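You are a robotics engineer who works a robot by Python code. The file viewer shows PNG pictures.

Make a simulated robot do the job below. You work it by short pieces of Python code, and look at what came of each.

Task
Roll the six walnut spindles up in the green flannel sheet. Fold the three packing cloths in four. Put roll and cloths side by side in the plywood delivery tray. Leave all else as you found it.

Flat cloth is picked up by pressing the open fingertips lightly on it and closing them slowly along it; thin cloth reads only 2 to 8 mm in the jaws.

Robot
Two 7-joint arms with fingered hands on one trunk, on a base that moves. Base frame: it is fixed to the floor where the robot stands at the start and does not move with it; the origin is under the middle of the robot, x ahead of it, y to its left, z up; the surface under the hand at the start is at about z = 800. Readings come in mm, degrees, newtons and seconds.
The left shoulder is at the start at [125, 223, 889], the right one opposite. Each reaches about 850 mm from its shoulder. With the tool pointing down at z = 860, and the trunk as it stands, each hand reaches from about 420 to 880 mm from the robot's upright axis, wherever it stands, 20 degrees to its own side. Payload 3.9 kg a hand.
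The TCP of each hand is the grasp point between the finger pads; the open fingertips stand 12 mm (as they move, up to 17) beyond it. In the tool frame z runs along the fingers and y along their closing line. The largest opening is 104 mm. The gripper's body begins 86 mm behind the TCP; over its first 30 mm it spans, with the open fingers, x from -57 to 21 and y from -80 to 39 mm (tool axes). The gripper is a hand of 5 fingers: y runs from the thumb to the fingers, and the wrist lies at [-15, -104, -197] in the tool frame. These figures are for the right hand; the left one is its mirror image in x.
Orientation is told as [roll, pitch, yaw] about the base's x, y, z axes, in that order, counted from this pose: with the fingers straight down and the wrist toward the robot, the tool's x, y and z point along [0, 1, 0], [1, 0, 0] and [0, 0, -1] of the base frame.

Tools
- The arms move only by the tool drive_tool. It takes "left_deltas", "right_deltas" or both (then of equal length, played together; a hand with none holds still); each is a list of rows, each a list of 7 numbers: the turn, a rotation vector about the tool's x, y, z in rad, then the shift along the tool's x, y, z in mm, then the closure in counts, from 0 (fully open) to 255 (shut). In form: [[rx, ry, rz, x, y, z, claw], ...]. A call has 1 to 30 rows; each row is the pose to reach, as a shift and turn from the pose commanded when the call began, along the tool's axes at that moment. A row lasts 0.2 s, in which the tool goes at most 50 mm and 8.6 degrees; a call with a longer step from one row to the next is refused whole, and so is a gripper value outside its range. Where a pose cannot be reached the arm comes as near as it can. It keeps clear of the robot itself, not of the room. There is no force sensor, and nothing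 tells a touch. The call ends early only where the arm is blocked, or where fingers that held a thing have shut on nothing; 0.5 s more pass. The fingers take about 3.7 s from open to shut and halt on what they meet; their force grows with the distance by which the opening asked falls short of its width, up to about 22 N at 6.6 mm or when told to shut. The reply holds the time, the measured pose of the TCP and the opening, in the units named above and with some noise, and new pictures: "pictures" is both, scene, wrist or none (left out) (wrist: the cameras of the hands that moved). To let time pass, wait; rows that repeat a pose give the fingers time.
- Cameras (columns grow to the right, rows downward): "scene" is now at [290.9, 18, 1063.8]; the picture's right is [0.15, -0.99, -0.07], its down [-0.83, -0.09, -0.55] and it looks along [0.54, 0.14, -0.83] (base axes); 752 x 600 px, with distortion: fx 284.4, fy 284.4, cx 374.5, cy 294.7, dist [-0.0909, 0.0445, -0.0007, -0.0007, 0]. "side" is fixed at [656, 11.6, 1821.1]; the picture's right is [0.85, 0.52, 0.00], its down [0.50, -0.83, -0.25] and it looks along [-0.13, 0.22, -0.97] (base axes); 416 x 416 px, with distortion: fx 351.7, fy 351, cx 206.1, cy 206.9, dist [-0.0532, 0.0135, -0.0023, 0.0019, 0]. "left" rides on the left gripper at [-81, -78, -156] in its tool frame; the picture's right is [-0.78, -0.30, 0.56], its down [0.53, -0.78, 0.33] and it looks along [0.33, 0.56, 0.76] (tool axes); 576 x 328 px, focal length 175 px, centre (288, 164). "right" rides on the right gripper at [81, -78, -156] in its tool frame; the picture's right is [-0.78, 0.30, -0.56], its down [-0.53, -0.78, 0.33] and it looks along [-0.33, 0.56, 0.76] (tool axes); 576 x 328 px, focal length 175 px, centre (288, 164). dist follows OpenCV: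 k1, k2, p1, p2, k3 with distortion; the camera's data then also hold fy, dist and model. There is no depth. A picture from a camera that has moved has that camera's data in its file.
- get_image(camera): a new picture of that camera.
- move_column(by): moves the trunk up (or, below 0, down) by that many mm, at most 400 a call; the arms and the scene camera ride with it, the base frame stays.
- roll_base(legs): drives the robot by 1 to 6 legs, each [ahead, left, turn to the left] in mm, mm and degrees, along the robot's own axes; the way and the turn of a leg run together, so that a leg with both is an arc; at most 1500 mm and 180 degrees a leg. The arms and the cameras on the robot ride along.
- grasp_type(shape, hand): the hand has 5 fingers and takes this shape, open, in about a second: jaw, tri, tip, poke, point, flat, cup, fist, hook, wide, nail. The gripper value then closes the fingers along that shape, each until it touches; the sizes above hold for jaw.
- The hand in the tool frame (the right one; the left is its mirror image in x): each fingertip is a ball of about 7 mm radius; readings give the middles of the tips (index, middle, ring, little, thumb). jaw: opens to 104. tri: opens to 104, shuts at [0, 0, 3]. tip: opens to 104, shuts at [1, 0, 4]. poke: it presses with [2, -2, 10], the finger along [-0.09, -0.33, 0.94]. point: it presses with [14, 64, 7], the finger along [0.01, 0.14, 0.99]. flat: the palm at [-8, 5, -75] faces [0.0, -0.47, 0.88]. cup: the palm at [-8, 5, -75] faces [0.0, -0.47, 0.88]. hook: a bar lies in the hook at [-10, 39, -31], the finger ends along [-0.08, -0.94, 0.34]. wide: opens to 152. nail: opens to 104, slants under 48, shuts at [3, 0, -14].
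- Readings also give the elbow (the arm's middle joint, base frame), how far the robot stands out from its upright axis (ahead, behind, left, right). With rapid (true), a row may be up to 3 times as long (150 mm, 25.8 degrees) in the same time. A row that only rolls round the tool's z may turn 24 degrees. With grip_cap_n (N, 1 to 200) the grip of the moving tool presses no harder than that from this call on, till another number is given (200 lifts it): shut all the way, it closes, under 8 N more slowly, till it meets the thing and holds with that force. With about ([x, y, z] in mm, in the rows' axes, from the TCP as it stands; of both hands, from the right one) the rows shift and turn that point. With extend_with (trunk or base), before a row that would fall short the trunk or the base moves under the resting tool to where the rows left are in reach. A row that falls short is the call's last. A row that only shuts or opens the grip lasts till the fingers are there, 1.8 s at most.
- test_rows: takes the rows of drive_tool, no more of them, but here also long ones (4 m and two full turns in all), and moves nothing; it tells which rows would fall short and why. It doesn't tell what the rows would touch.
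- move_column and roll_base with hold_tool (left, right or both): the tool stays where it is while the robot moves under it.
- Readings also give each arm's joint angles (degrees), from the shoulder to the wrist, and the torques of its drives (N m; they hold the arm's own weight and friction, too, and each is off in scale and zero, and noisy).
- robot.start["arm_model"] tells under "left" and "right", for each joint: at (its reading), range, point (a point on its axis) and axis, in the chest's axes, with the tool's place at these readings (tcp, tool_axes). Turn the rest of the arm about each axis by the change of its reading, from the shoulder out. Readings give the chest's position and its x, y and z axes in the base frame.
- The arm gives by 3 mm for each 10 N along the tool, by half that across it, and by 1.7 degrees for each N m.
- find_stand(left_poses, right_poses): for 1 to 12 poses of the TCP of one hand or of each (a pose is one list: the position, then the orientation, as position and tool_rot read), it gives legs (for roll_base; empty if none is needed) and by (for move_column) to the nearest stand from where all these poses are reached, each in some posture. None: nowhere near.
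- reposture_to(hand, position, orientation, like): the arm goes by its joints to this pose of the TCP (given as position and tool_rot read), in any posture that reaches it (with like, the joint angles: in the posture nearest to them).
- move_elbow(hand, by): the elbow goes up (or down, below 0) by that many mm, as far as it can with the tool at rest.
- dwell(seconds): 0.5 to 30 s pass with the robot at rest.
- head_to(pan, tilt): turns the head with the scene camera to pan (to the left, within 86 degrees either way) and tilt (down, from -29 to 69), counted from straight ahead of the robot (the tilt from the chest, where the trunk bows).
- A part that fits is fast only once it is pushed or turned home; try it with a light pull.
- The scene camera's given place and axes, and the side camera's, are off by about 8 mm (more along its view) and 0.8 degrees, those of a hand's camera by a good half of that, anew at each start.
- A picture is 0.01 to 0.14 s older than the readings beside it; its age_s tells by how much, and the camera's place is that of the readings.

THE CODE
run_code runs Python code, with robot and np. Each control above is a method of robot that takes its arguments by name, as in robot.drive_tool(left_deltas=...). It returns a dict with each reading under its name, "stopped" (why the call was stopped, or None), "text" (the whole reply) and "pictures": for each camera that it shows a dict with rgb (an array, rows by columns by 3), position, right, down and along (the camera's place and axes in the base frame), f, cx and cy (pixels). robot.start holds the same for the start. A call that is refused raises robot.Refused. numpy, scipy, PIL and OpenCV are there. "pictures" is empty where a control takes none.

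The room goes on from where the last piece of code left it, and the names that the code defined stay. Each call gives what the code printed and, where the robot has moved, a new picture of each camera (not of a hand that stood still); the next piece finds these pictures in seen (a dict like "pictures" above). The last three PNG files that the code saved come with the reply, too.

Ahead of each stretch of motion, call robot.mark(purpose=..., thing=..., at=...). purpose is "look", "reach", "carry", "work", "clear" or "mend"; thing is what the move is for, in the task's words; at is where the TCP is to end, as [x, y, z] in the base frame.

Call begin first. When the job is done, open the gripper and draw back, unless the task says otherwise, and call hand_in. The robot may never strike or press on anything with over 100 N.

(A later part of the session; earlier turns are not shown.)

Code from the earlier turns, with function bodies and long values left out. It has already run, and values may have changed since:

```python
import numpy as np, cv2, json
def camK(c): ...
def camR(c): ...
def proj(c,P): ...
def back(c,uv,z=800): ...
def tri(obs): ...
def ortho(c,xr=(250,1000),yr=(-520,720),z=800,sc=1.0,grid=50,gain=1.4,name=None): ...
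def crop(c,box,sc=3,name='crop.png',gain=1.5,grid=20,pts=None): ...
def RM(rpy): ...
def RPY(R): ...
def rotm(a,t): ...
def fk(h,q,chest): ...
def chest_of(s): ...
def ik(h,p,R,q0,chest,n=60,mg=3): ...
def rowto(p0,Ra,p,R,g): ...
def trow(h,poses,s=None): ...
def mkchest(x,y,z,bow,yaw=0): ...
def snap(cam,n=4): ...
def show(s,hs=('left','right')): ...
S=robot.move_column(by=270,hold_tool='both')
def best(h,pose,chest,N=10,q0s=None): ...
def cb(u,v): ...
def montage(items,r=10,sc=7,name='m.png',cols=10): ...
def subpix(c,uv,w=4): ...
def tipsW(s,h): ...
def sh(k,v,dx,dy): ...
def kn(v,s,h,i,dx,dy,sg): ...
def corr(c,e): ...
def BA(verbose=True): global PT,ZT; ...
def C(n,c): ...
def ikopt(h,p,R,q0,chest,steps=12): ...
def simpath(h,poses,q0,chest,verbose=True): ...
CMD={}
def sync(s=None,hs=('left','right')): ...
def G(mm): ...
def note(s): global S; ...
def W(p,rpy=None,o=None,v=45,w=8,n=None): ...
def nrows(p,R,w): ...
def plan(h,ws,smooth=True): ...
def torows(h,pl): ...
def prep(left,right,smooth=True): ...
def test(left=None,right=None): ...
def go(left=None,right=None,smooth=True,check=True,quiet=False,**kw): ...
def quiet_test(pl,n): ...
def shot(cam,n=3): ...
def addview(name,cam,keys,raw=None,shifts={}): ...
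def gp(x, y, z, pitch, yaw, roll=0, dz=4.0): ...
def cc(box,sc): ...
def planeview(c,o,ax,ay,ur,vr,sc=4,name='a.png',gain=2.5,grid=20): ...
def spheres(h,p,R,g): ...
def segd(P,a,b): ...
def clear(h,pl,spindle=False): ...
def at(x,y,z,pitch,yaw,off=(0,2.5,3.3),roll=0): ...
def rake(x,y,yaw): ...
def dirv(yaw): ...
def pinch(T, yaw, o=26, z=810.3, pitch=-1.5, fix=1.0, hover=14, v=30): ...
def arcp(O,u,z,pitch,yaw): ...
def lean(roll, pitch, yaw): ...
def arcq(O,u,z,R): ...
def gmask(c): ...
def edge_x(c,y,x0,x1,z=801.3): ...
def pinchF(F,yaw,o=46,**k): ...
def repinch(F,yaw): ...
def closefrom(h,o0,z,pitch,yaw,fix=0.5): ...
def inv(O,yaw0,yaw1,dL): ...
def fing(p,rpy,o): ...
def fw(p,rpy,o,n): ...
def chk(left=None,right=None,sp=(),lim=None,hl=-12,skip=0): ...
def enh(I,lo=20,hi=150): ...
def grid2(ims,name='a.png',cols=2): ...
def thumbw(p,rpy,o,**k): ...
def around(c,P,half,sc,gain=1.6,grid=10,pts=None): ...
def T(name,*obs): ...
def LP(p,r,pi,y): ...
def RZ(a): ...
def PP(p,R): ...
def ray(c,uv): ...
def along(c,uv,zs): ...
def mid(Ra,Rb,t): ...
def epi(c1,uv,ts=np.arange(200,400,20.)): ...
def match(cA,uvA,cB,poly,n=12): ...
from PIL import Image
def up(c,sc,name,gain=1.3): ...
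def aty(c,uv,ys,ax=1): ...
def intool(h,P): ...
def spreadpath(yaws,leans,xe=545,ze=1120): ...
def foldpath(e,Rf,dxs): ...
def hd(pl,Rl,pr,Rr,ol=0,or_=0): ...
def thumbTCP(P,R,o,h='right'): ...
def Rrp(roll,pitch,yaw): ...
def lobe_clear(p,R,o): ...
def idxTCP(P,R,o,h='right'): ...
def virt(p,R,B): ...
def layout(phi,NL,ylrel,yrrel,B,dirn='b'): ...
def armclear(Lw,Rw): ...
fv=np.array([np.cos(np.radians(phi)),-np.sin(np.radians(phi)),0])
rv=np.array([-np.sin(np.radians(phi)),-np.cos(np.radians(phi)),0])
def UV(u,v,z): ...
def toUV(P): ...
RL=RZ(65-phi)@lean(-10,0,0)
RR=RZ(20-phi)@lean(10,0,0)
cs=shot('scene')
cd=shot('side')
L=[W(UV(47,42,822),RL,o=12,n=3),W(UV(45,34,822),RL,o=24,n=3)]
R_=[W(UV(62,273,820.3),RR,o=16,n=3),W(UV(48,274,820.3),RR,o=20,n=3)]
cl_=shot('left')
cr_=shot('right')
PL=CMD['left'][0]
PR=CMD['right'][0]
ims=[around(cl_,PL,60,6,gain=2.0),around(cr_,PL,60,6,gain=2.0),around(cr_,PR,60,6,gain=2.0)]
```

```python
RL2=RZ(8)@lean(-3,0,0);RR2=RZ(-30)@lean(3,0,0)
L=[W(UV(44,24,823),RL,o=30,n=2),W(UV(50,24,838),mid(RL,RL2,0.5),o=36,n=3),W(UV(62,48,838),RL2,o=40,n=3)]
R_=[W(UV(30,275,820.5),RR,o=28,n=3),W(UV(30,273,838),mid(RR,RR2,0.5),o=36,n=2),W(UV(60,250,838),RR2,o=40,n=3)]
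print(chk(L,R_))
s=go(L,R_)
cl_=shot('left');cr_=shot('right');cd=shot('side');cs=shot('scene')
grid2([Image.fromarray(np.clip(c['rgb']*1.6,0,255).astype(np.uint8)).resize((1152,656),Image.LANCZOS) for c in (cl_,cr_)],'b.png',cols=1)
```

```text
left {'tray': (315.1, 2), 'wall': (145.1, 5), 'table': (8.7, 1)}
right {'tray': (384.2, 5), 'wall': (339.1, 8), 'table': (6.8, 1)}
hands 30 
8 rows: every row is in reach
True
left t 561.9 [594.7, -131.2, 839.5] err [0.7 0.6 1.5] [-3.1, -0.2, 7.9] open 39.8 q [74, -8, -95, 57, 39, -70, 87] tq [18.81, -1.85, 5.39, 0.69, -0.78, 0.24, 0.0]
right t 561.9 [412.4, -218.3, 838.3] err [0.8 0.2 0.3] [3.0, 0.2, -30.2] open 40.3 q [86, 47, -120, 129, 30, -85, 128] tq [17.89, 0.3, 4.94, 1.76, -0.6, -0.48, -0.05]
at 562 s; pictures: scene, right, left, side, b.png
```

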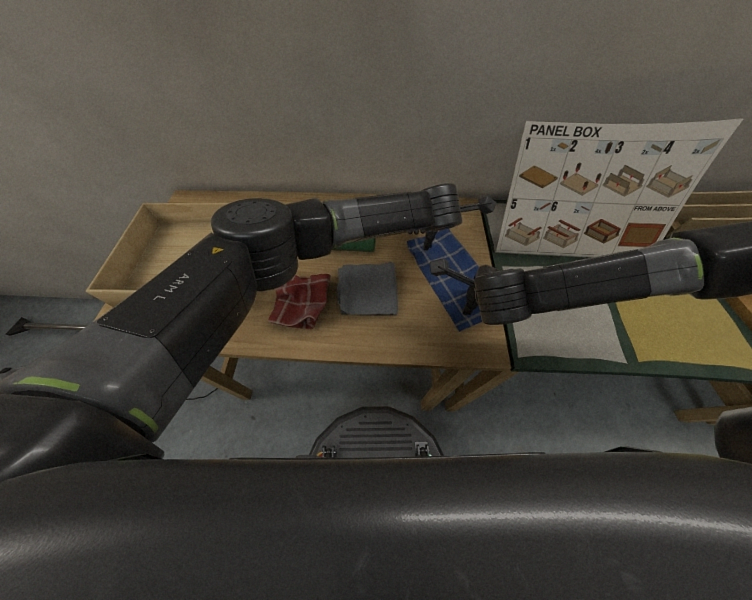

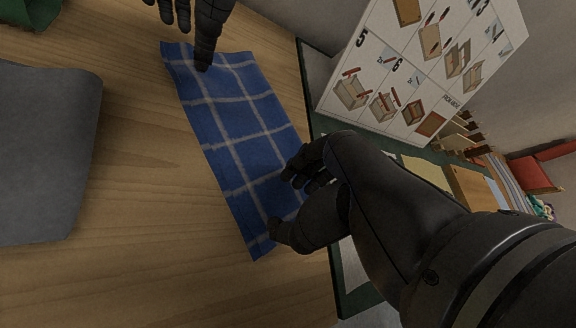

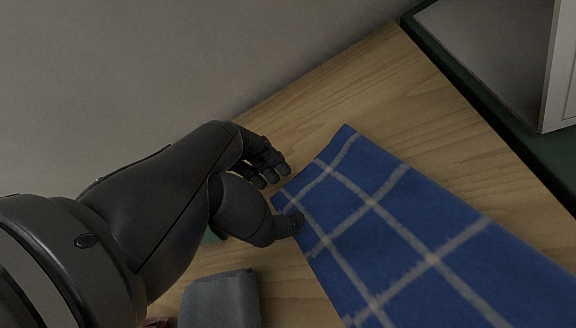

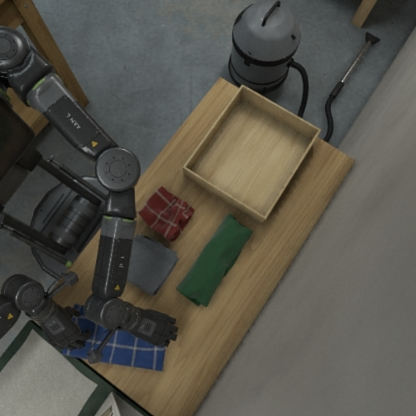

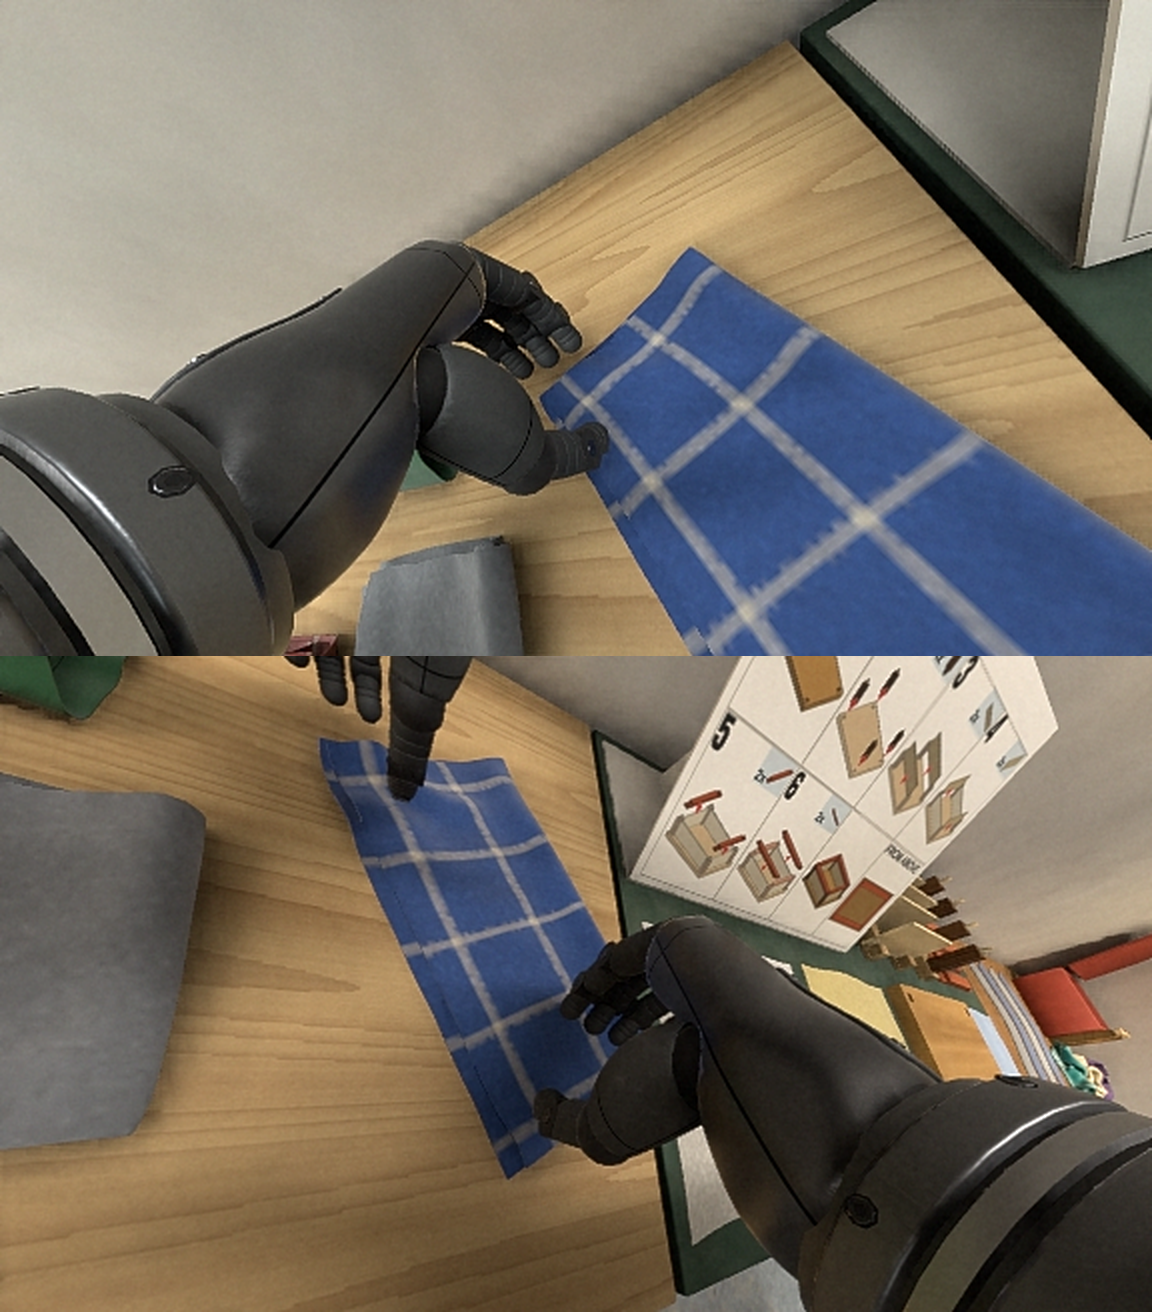

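```python
ims=[ortho(c,xr=(300,720),yr=(-380,20),z=803,sc=1.8,gain=1.7) for c in (cl_,cr_,cs,cd)]
grid2(ims,'a.png')
print('L', toUV(back(cl_,np.array([[540,398],[690,247]])/2,803)))
print('R', toUV(back(cr_,np.array([[320,740-656],[503,758-656],[510,1177-656],[522,1165-656]])/2,803)))
print(toUV(tipsW(S,'left')));print(toUV(tipsW(S,'right')))
```

```text
L [[ 30.   12.5 803. ]
 [166.5  17.1 803. ]]
R [[ 37.8   9.5 803. ]
 [171.5  15.  803. ]
 [ 13.4 290.6 803. ]
 [ 21.7 290.  803. ]]
[[ 76.5  23.5 835.8]
 [ 59.4  18.3 835.1]
 [ 43.7  12.3 837.1]
 [ 29.    6.  849.5]
 [ 53.   73.9 835.8]]
[[ 79.3 229.3 834.6]
 [ 88.  243.2 833.9]
 [ 98.8 257.7 836.2]
 [108.3 269.1 847.6]
 [ 37.2 264.4 836.7]]
at 562 s; pictures: a.png
```

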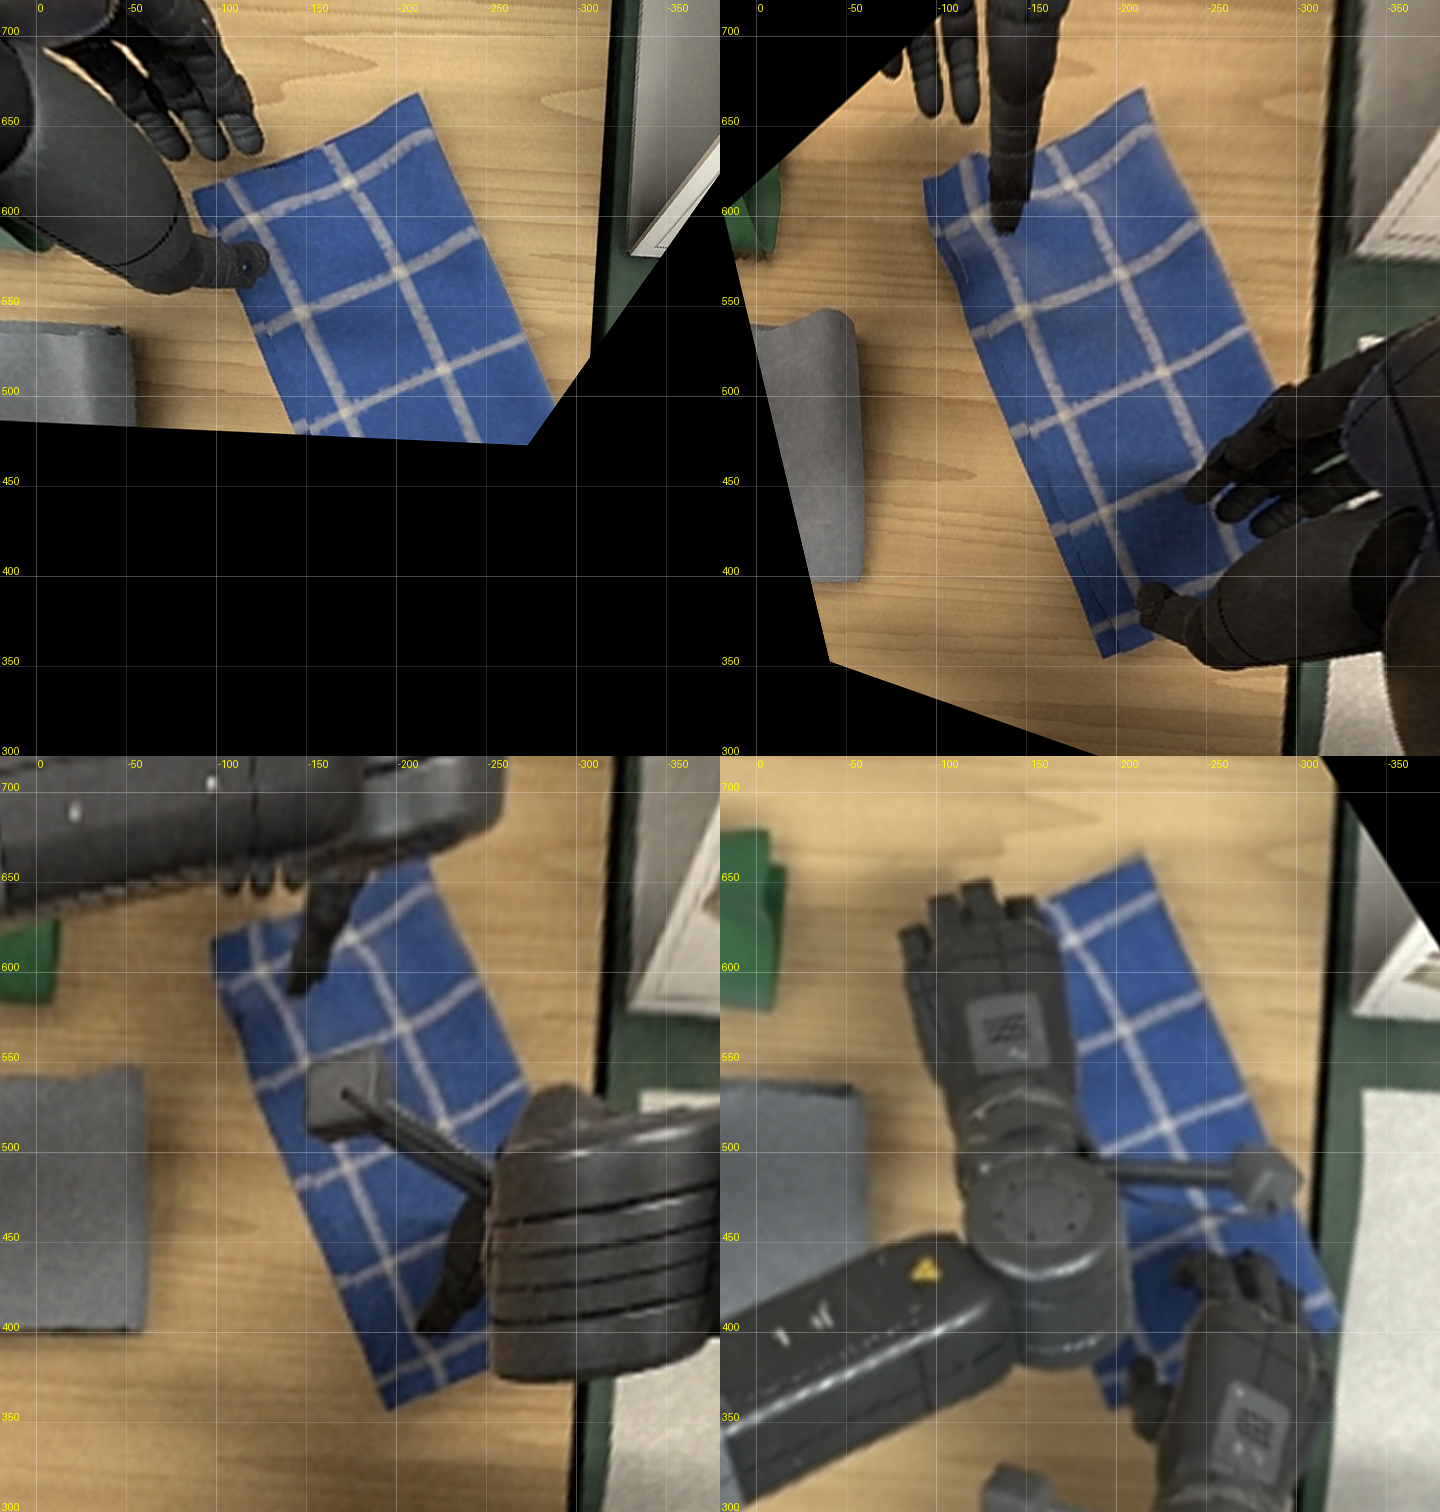

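```python
RL3=RM([0,-0.6,10]);RR3=RM([0,-0.6,-24])
z=811.9
L=[W(UV(68,58,822),RL3,o=40,n=2),W(UV(68,58,z),RL3,o=40,n=5),W(UV(52,58,z),RZ(-2)@RL3,o=40,n=9)]
R_=[W(UV(62,250,822),RR3,o=40,n=2),W(UV(62,250,z),RR3,o=40,n=5),W(UV(24,250,z),RZ(-6)@RR3,o=40,n=9)]
print(chk(L,R_))
```

```text
left {'tray': (352.0, 16), 'wall': (160.4, 1), 'table': (0.5, 7)}
right {'tray': (344.6, 16), 'wall': (336.5, 7), 'table': (0.5, 7)}
hands 34 
16 rows: every row is in reach
True
at 562 s; pictures: scene, side
```

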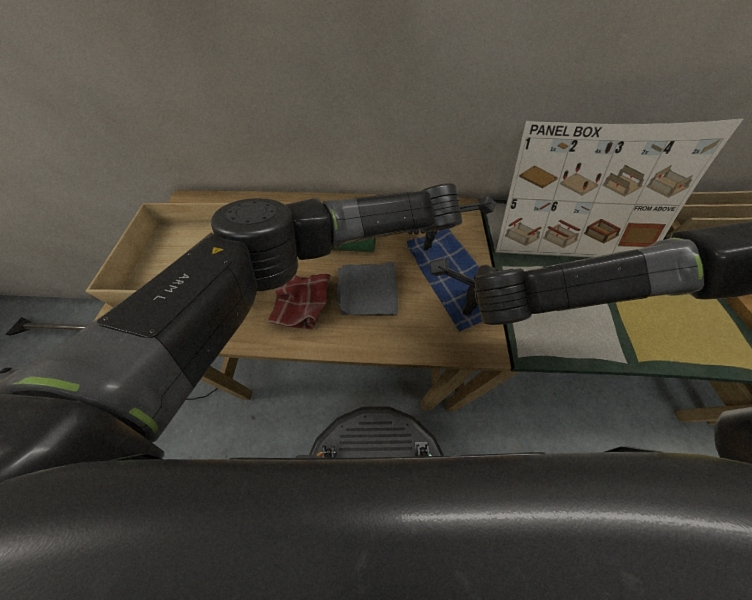

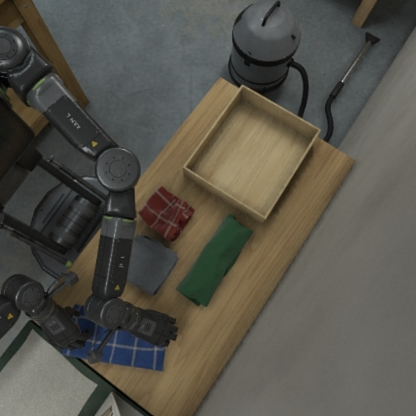

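```python
L=[W(UV(68,58,822),RL3,o=40,n=2),W(UV(68,58,z),RL3,o=40,n=5),W(UV(51,59,z),RZ(-6)@RL3,o=40,n=9)]
R_=[W(UV(62,250,822),RR3,o=40,n=2),W(UV(62,250,z),RR3,o=40,n=5),W(UV(24,250,z),RZ(-6)@RR3,o=40,n=9)]
robot.mark(purpose='work',thing='blue packing cloth: slide the folded strip off the table edge',at=UV(24,250,z).tolist())
s=go(L,R_,smooth=False)
cl_=shot('left');cr_=shot('right');cd=shot('side');cs=shot('scene')
ims=[ortho(c,xr=(300,720),yr=(-380,20),z=803,sc=1.8,gain=1.7) for c in (cl_,cr_,cs,cd)]
grid2(ims,'a.png')
```

```text
left t 565.6 [580.6, -127.0, 814.2] err [ 1.3 -0.3  2.3] [-0.1, -0.9, 4.1] open 36.5 q [70, -8, -93, 58, 33, -70, 84] tq [15.76, -2.07, 4.43, 0.55, -0.32, -0.08, -0.05]
right t 565.6 [397.4, -186.1, 813.6] err [1.6 0.1 1.7] [0.1, -0.5, -29.8] open 40.7 q [80, 38, -119, 126, 30, -92, 132] tq [14.67, 0.47, 3.14, 2.66, -0.24, 0.05, -0.11]
at 566 s; pictures: scene, right, left, side, a.png
```

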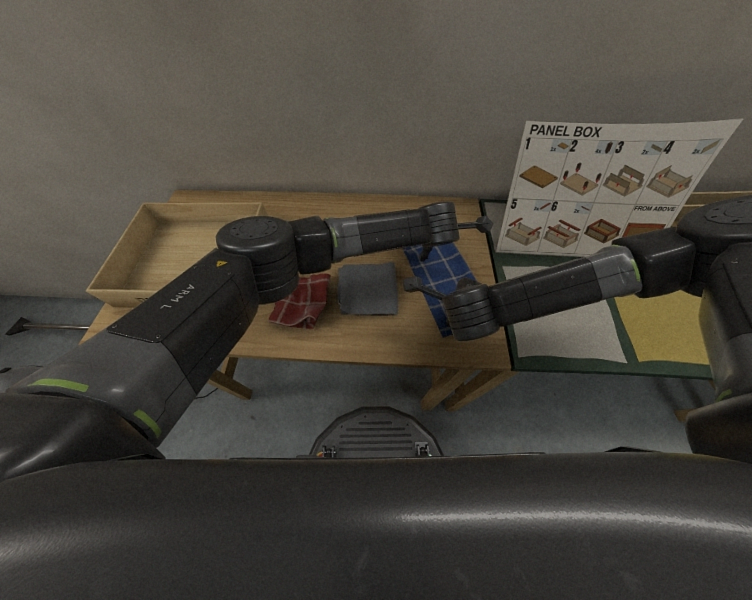

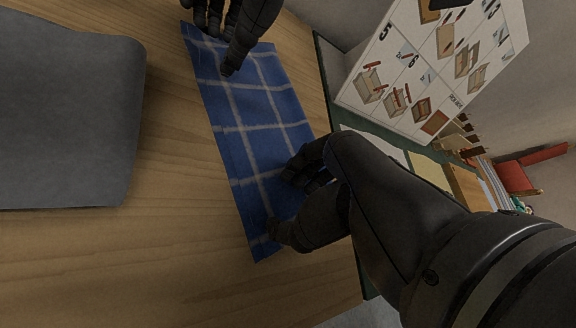

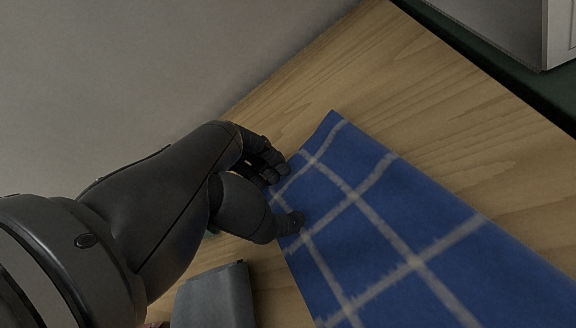

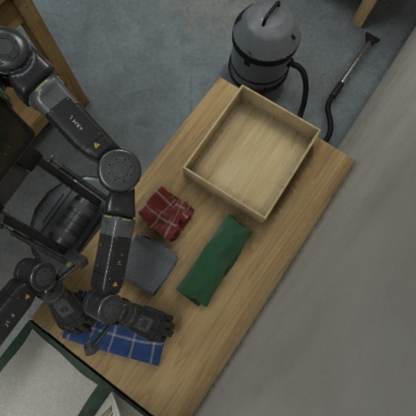

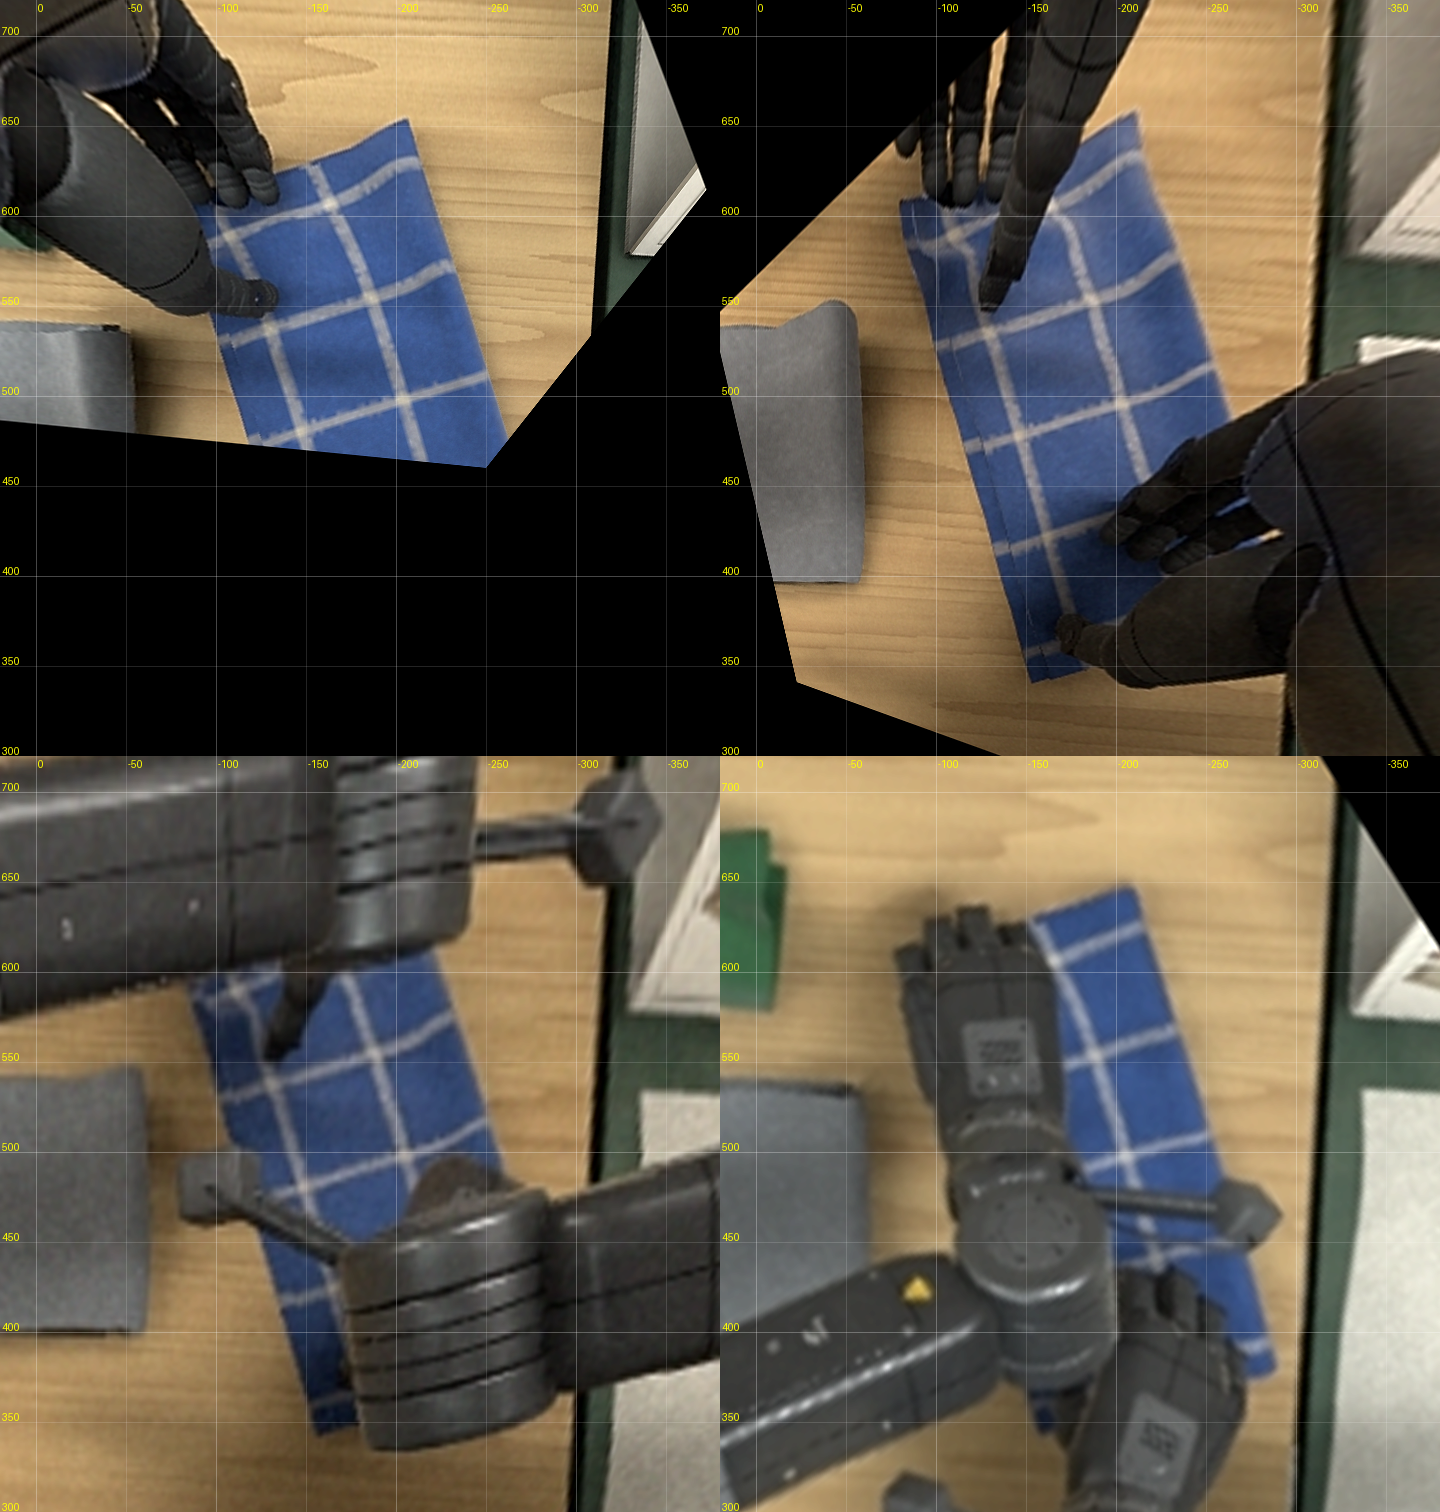

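```python
az=16;av=dirv(az);bv=dirv(az+90);N0=np.array([341,-153,0.])
def AB(a,b,z): return N0+av*a-bv*b+np.array([0,0,z])   # b counts to the right
def toAB(P):
    d=np.atleast_2d(np.array(P,float))-N0;return np.c_[d@av,-d@bv,d[:,2]].round(1)
print(toAB([[380,-288,0],[606,-80,0],[653,-207,0]]))
```

```text
[[  0.3 140.5   0. ]
 [274.9   2.9   0. ]
 [285.  137.9   0. ]]
at 566 s; pictures: none, as the robot has not moved
```

```python
def hclear(pl,Rl,ol,pr,Rr,or_):
    a,ra=spheres('left',pl,Rl,G(ol));b,rb=spheres('right',pr,Rr,G(or_))
    D=np.linalg.norm(a[:,None]-b[None],axis=2)-ra[:,None]-rb[None]
    return round(D[:-4,:-4].min()),round(D[-4:].min() if D[-4:].min()<D[:,-4:].min() else D[:,-4:].min())
for toe in (20,25,30,35,40):
  for ln in (0,3,6):
    Rl=RZ(az)@lean(-ln,0,-toe);Rr=RZ(az)@lean(ln,0,toe);o=32
    pl=thumbTCP(AB(9,18,809),Rl,o);pr=thumbTCP(AB(9,130,809),Rr,o)
    pl2=pl+Rl[:,1]*o/2;pr2=pr+Rr[:,1]*o/2
    tl=(Rl@np.array([[-6,o/2+7.5,4],[11,o/2+7.5,4.5],[28,o/2+7.5,1],[0,-o/2-7.5,2.7]]).T)[2].round(1)
    print(toe,ln,'open',hclear(pl,Rl,o,pr,Rr,o),'shut fix1',hclear(pl2,Rl,0,pr2,Rr,0),'shut fix.5',hclear(pl,Rl,0,pr,Rr,0),tl,toAB([pl2,pr2])[:,:2].tolist())
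```

```text
20 0 open (37, -47) shut fix1 (30, -36) shut fix.5 (41, -47) [-4.  -4.5 -1.  -2.7] [[46.1, 31.5], [46.1, 116.5]]
20 3 open (41, -55) shut fix1 (37, -55) shut fix.5 (48, -55) [-3.3 -4.6 -2.  -3.1] [[46.1, 31.3], [46.1, 116.7]]
20 6 open (44, -36) shut fix1 (41, -47) shut fix.5 (52, -36) [-2.5 -4.7 -2.9 -3.5] [[46.1, 31.2], [46.1, 116.8]]
25 0 open (27, -57) shut fix1 (19, -50) shut fix.5 (33, -57) [-4.  -4.5 -1.  -2.7] [[44.8, 34.7], [44.8, 113.3]]
25 3 open (31, -38) shut fix1 (26, -52) shut fix.5 (40, -38) [-3.2 -4.5 -1.8 -3.2] [[44.8, 34.5], [44.8, 113.5]]
25 6 open (35, -20) shut fix1 (30, -33) shut fix.5 (43, -20) [-2.4 -4.5 -2.6 -3.7] [[44.8, 34.3], [44.8, 113.7]]
30 0 open (18, -39) shut fix1 (9, -55) shut fix.5 (25, -39) [-4.  -4.5 -1.  -2.7] [[43.2, 37.7], [43.2, 110.3]]
30 3 open (21, -21) shut fix1 (16, -37) shut fix.5 (32, -21) [-3.1 -4.4 -1.7 -3.3] [[43.2, 37.6], [43.2, 110.4]]
30 6 open (25, -2) shut fix1 (20, -18) shut fix.5 (36, -2) [-2.2 -4.2 -2.3 -3.9] [[43.2, 37.4], [43.2, 110.6]]
35 0 open (9, -21) shut fix1 (0, -40) shut fix.5 (18, -21) [-4.  -4.5 -1.  -2.7] [[41.4, 40.7], [41.4, 107.3]]
35 3 open (12, -3) shut fix1 (6, -21) shut fix.5 (25, -3) [-3.  -4.3 -1.5 -3.4] [[41.4, 40.5], [41.4, 107.5]]
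35 6 open (16, 15) shut fix1 (10, -3) shut fix.5 (28, 15) [-2.1 -4.  -2.  -4.1] [[41.4, 40.2], [41.4, 107.8]]
40 0 open (0, -3) shut fix1 (-9, -24) shut fix.5 (11, -3) [-4.  -4.5 -1.  -2.7] [[39.3, 43.4], [39.3, 104.6]]
40 3 open (4, 15) shut fix1 (-3, -5) shut fix.5 (18, 15) [-3.  -4.1 -1.3 -3.5] [[39.3, 43.2], [39.3, 104.8]]
40 6 open (8, 34) shut fix1 (1, 13) shut fix.5 (22, 34) [-1.9 -3.8 -1.7 -4.3] [[39.3, 43.0], [39.3, 105.0]]
at 566 s; pictures: none, as the robot has not moved
```

```python
def pinchR(Tp,R,o=32,zt=807.6,fix=0.75,hover=14,v=30):
    # Tp: thumb ball centre (x,y); zt: commanded height of the thumb ball centre
    p0=thumbTCP([Tp[0],Tp[1],zt],R,o);d=R[:,1].copy();d[2]=0;d/=np.linalg.norm(d)
    down=[W(p0+[0,0,hover],R,o=o,v=v),W(p0,R,o=o,v=7)]
    n=int(np.ceil(o/5.3));cl=[]
    for i in range(1,n+1):
        oi=o*(1-i/n);cl.append(W(p0+d*(o-oi)/2*(2*fix-1),R,o=oi,n=1))
    cl.append(W(cl[-1]['p']+d*1.5*(2*fix-1),R,o=0,n=2))
    return down,cl
toe=36
Rl=RZ(az)@lean(-6,0,-toe);Rr=RZ(az)@lean(6,0,toe)
dl,cll=pinchR(AB(8,17,0),Rl);dr,clr=pinchR(AB(8,129,0),Rr)
print(dl[1]['p'],dr[1]['p'],toAB([cll[-1]['p'],clr[-1]['p']]))
pl0=CMD['left'][0];pr0=CMD['right'][0];Rl0=CMD['left'][1];Rr0=CMD['right'][1]
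L=[W(pl0+[0,0,18],Rl0,o=38,n=2),W(AB(170,30,850),mid(Rl0,Rl,0.5),o=34,n=5),W(AB(70,24,845),Rl,o=32,n=5),W(dl[0]['p'],Rl,o=32,n=3)]
R_=[W(pr0+[0,0,18],Rr0,o=38,n=2),W(AB(40,118,845),mid(Rr0,Rr,0.47),o=34,n=5),W(AB(28,122,840),mid(Rr0,Rr,0.94),o=32,n=5),W(dr[0]['p'],Rr,o=32,n=3)]
print(chk(L,R_));print(armclear(L,R_))
Rl1=RZ(az)@lean(-20,0,-10);Rr1=RZ(az)@lean(20,0,10)
fl=[W(AB(40,33,826),Rl,o=0,n=3),W(AB(140,30,905),mid(Rl,Rl1,0.7),o=0,n=9),W(AB(237,30,827),Rl1,o=0,n=9)]
fr=[W(AB(40,113,826),Rr,o=0,n=3),W(AB(140,114,905),mid(Rr,Rr1,0.7),o=0,n=9),W(AB(237,114,827),Rr1,o=0,n=9)]
print(chk(L+[dl[1]]+cll+fl,R_+[dr[1]]+clr+fr));print(armclear(L+[dl[1]]+cll+fl,R_+[dr[1]]+clr+fr))
```

```text
[ 375.36005579 -174.82979197  811.72905591] [ 398.81400655 -256.6234386   811.72905591] [[ 34.1  35.6 811.7]
 [ 34.1 110.4 811.7]]
left {'tray': (354.0, 1), 'wall': (174.1, 1), 'table': (5.0, 1)}
right {'tray': (345.9, 1), 'wall': (323.2, 10), 'table': (5.0, 1)}
hands 12 
15 rows: every row is in reach
True
([7, 7, 18, 27, 34, 42, 58, 56, 59, 68, 84, 103, 102, 103, 105], {'left': [57, 0, -93, 101, 16, -82, 84], 'right': [42, 73, -68, 114, 86, -34, -22]})
left {'tray': (307.0, 47), 'wall': (174.1, 1), 'table': (-0.4, 17)}
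right {'tray': (345.9, 1), 'wall': (135.6, 47), 'table': (-0.4, 17)}
hands 4 
47 rows: every row is in reach
True
([7, 7, 18, 27, 34, 42, 58, 56, 59, 68, 84, 103, 102, 103, 105, 105, 105, 104, 102, 101, 100, 99, 97, 96, 96, 95, 97, 98, 100, 99, 99, 98, 98, 97, 97, 96, 96, 96, 96, 96, 95, 95, 95, 95, 95, 95, 95], {'left': [63, 6, -86, 76, 22, -61, 96], 'right': [55, 42, -65, 74, 87, -42, -3]})
at 566 s; pictures: scene, side
```

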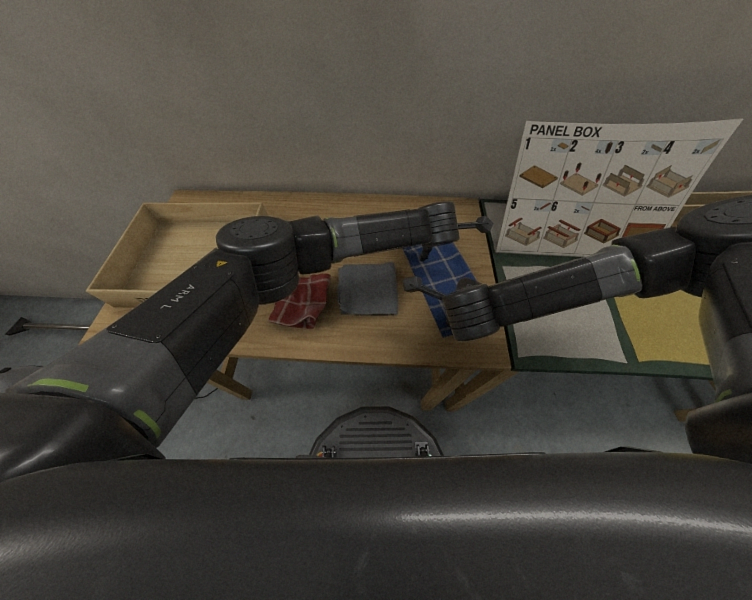

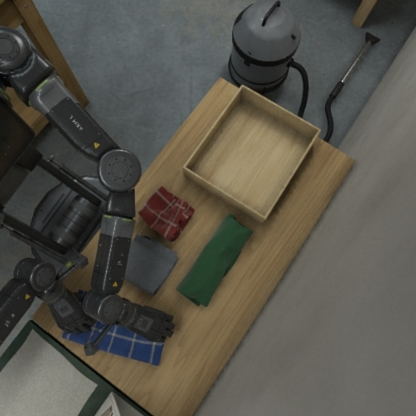

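```python
up(cr_,2,'b.png',1.5);up(cs,2,'a.png',1.5)
```

```text
at 566 s; pictures: b.png, a.png
```

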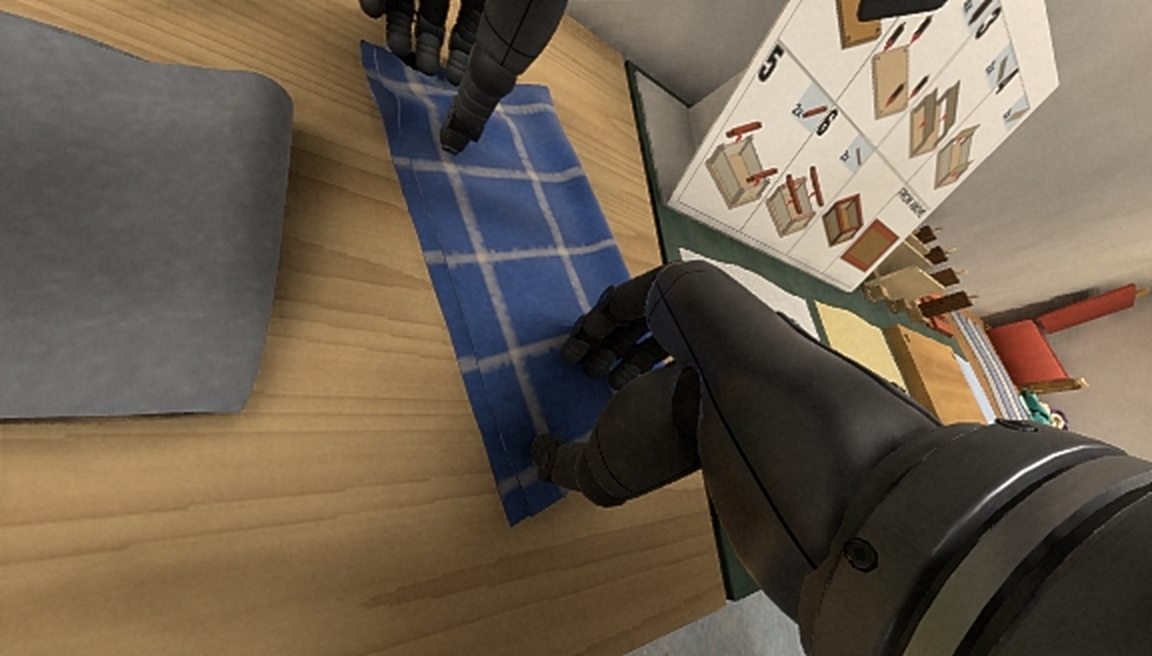

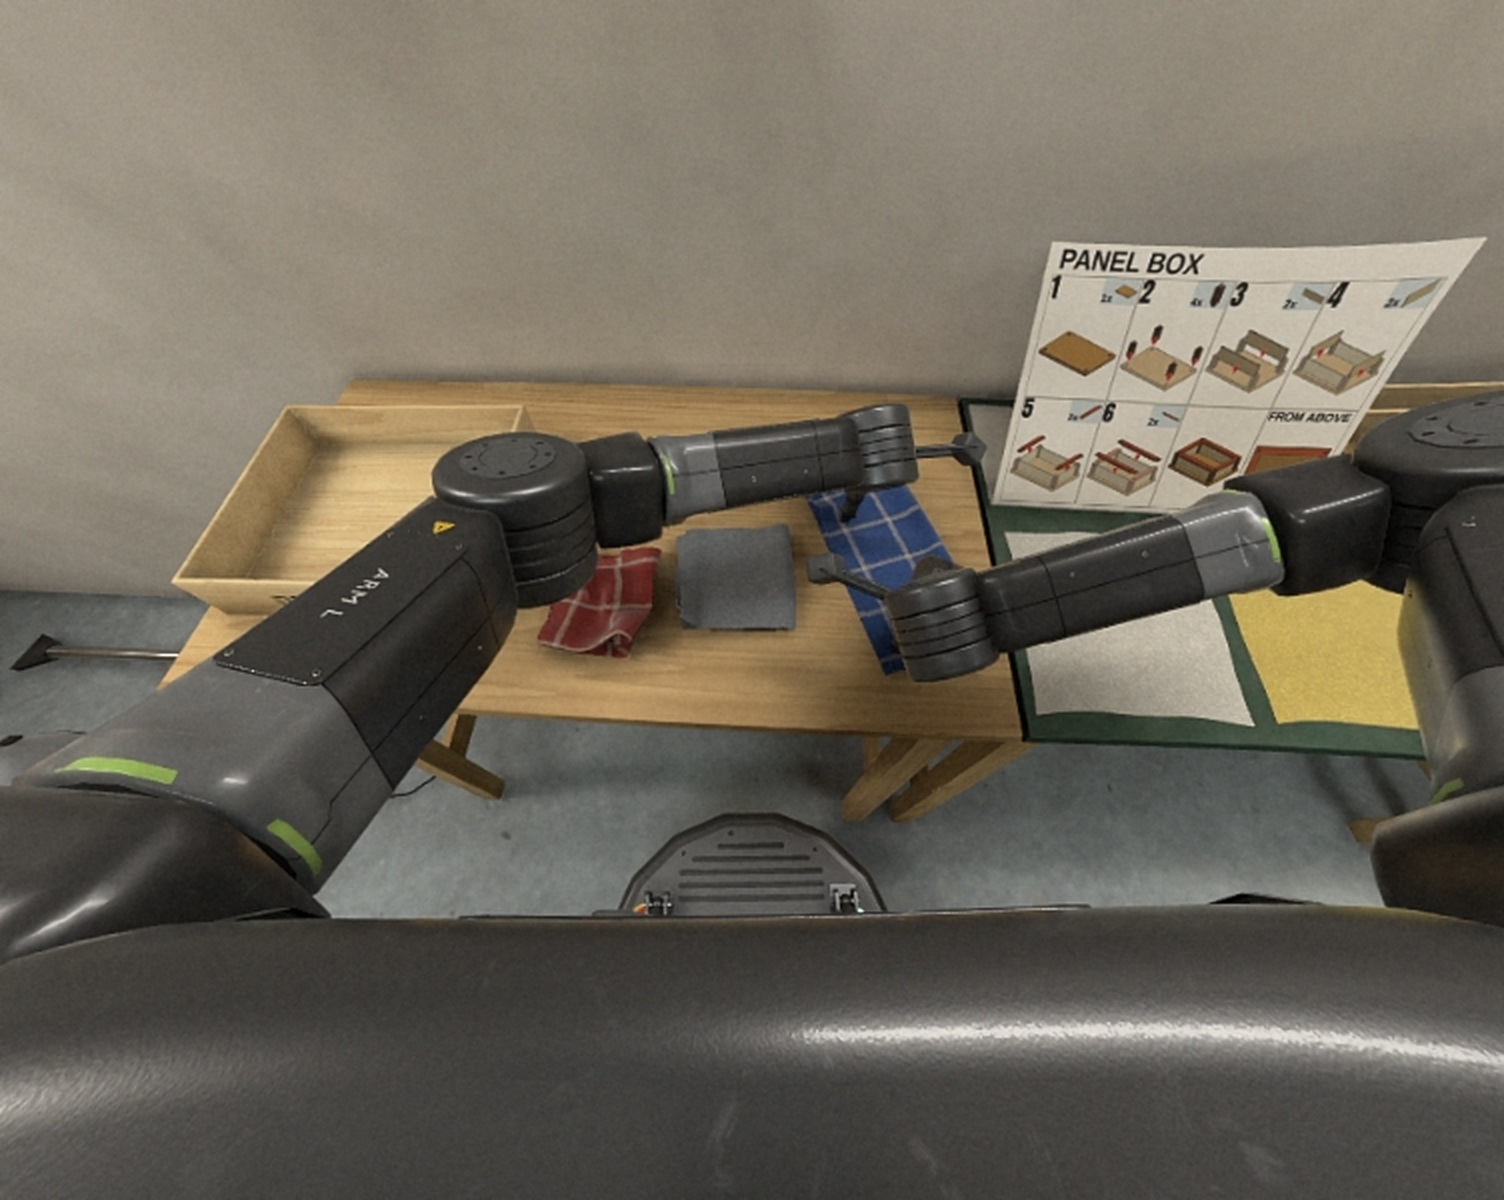

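```python
BL=T('BL',(cs,(993/2,503/2)),(cr_,(668/2,205/2)))
BR=T('BR',(cs,(1303/2,519/2)),(cr_,(850/2,291/2)))
TR=T('TR',(cs,(1484/2,238/2)),(cr_,(1058/2,85/2)))
TL=BL+TR-BR;print(TL,proj(cs,TL[None])*2)
PP=np.array([BL+(BR-BL)*s_+(TL-BL)*t_ for s_ in np.linspace(0,1,41) for t_ in np.linspace(0,1,31)])
def posterclear(Rw):
    pl,n=prep(None,Rw);q=np.array(S['right_joint angles'],float);ch=chest_of(S);out=[]
    for i in range(n):
        q,e,a,pts=ikopt('right',pl['right'][i][0],pl['right'][i][1],q,ch,3)
        P,r=spheres('right',*pl['right'][i]);A,Bp=np.array(pts[3]),np.array(pts[5])
        P=np.r_[P,[A+(Bp-A)*t for t in np.linspace(0,1,10)]];r=np.r_[r,[55]*10]
        out.append(round((np.linalg.norm(P[:,None]-PP[None],axis=2).min(1)-r).min()))
    return out
print(posterclear(R_+[dr[1]]+clr+fr+[W(AB(290,114,827),Rr1,o=40,n=4)]))
```

```text
BL [ 575.6 -330.9  807.2] [0.9, 0.9]
BR [ 544.6 -739.8  814. ] [0.9, 0.9]
TR [ 688.9 -741.9 1071. ] [0.1, 0.1]
[ 719.81557746 -332.92538369 1064.24051465] [[1048.48187396  245.83293688]]
[182, 185, 173, 162, 151, 142, 134, 132, 132, 132, 134, 135, 136, 136, 137, 136, 134, 134, 134, 134, 134, 134, 134, 134, 134, 134, 133, 133, 132, 126, 122, 118, 114, 111, 108, 105, 102, 100, 92, 85, 78, 70, 63, 57, 51, 45, 40, 36, 34, 34, 31]
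at 566 s; pictures: none, as the robot has not moved
```

```python
robot.mark(purpose='reach',thing='blue packing cloth: the two corners of the near end',at=dr[1]['p'].tolist())
s=go(L,R_)
cl_=shot('left');cr_=shot('right');cd=shot('side');cs=shot('scene')
pts=[AB(8,17,803),AB(8,129,803),AB(0,0,803),AB(0,140,803)]
ims=[around(cl_,pts[0],70,5,gain=2.0,pts=pts),around(cr_,pts[1],70,5,gain=2.0,pts=pts),around(cl_,pts[1],70,5,gain=2.0,pts=pts),around(cr_,pts[0],70,5,gain=2.0,pts=pts)]
grid2(ims,'a.png')
```

```text
left t 569.3 [376.2, -174.1, 826.6] err [0.8 0.7 0.9] [-4.9, -3.5, -19.7] open 30.6 q [65, -1, -101, 101, 22, -80, 93] tq [13.35, -3.24, 6.44, 1.64, -0.81, 0.24, 0.0]
right t 569.3 [399.8, -256.1, 826.1] err [1.  0.5 0.4] [4.8, -3.4, 51.8] open 32.8 q [91, 72, -125, 114, 95, -19, -21] tq [13.2, -0.27, 5.42, 1.77, 0.04, 0.92, -0.05]
at 569 s; pictures: scene, right, left, side, a.png
```

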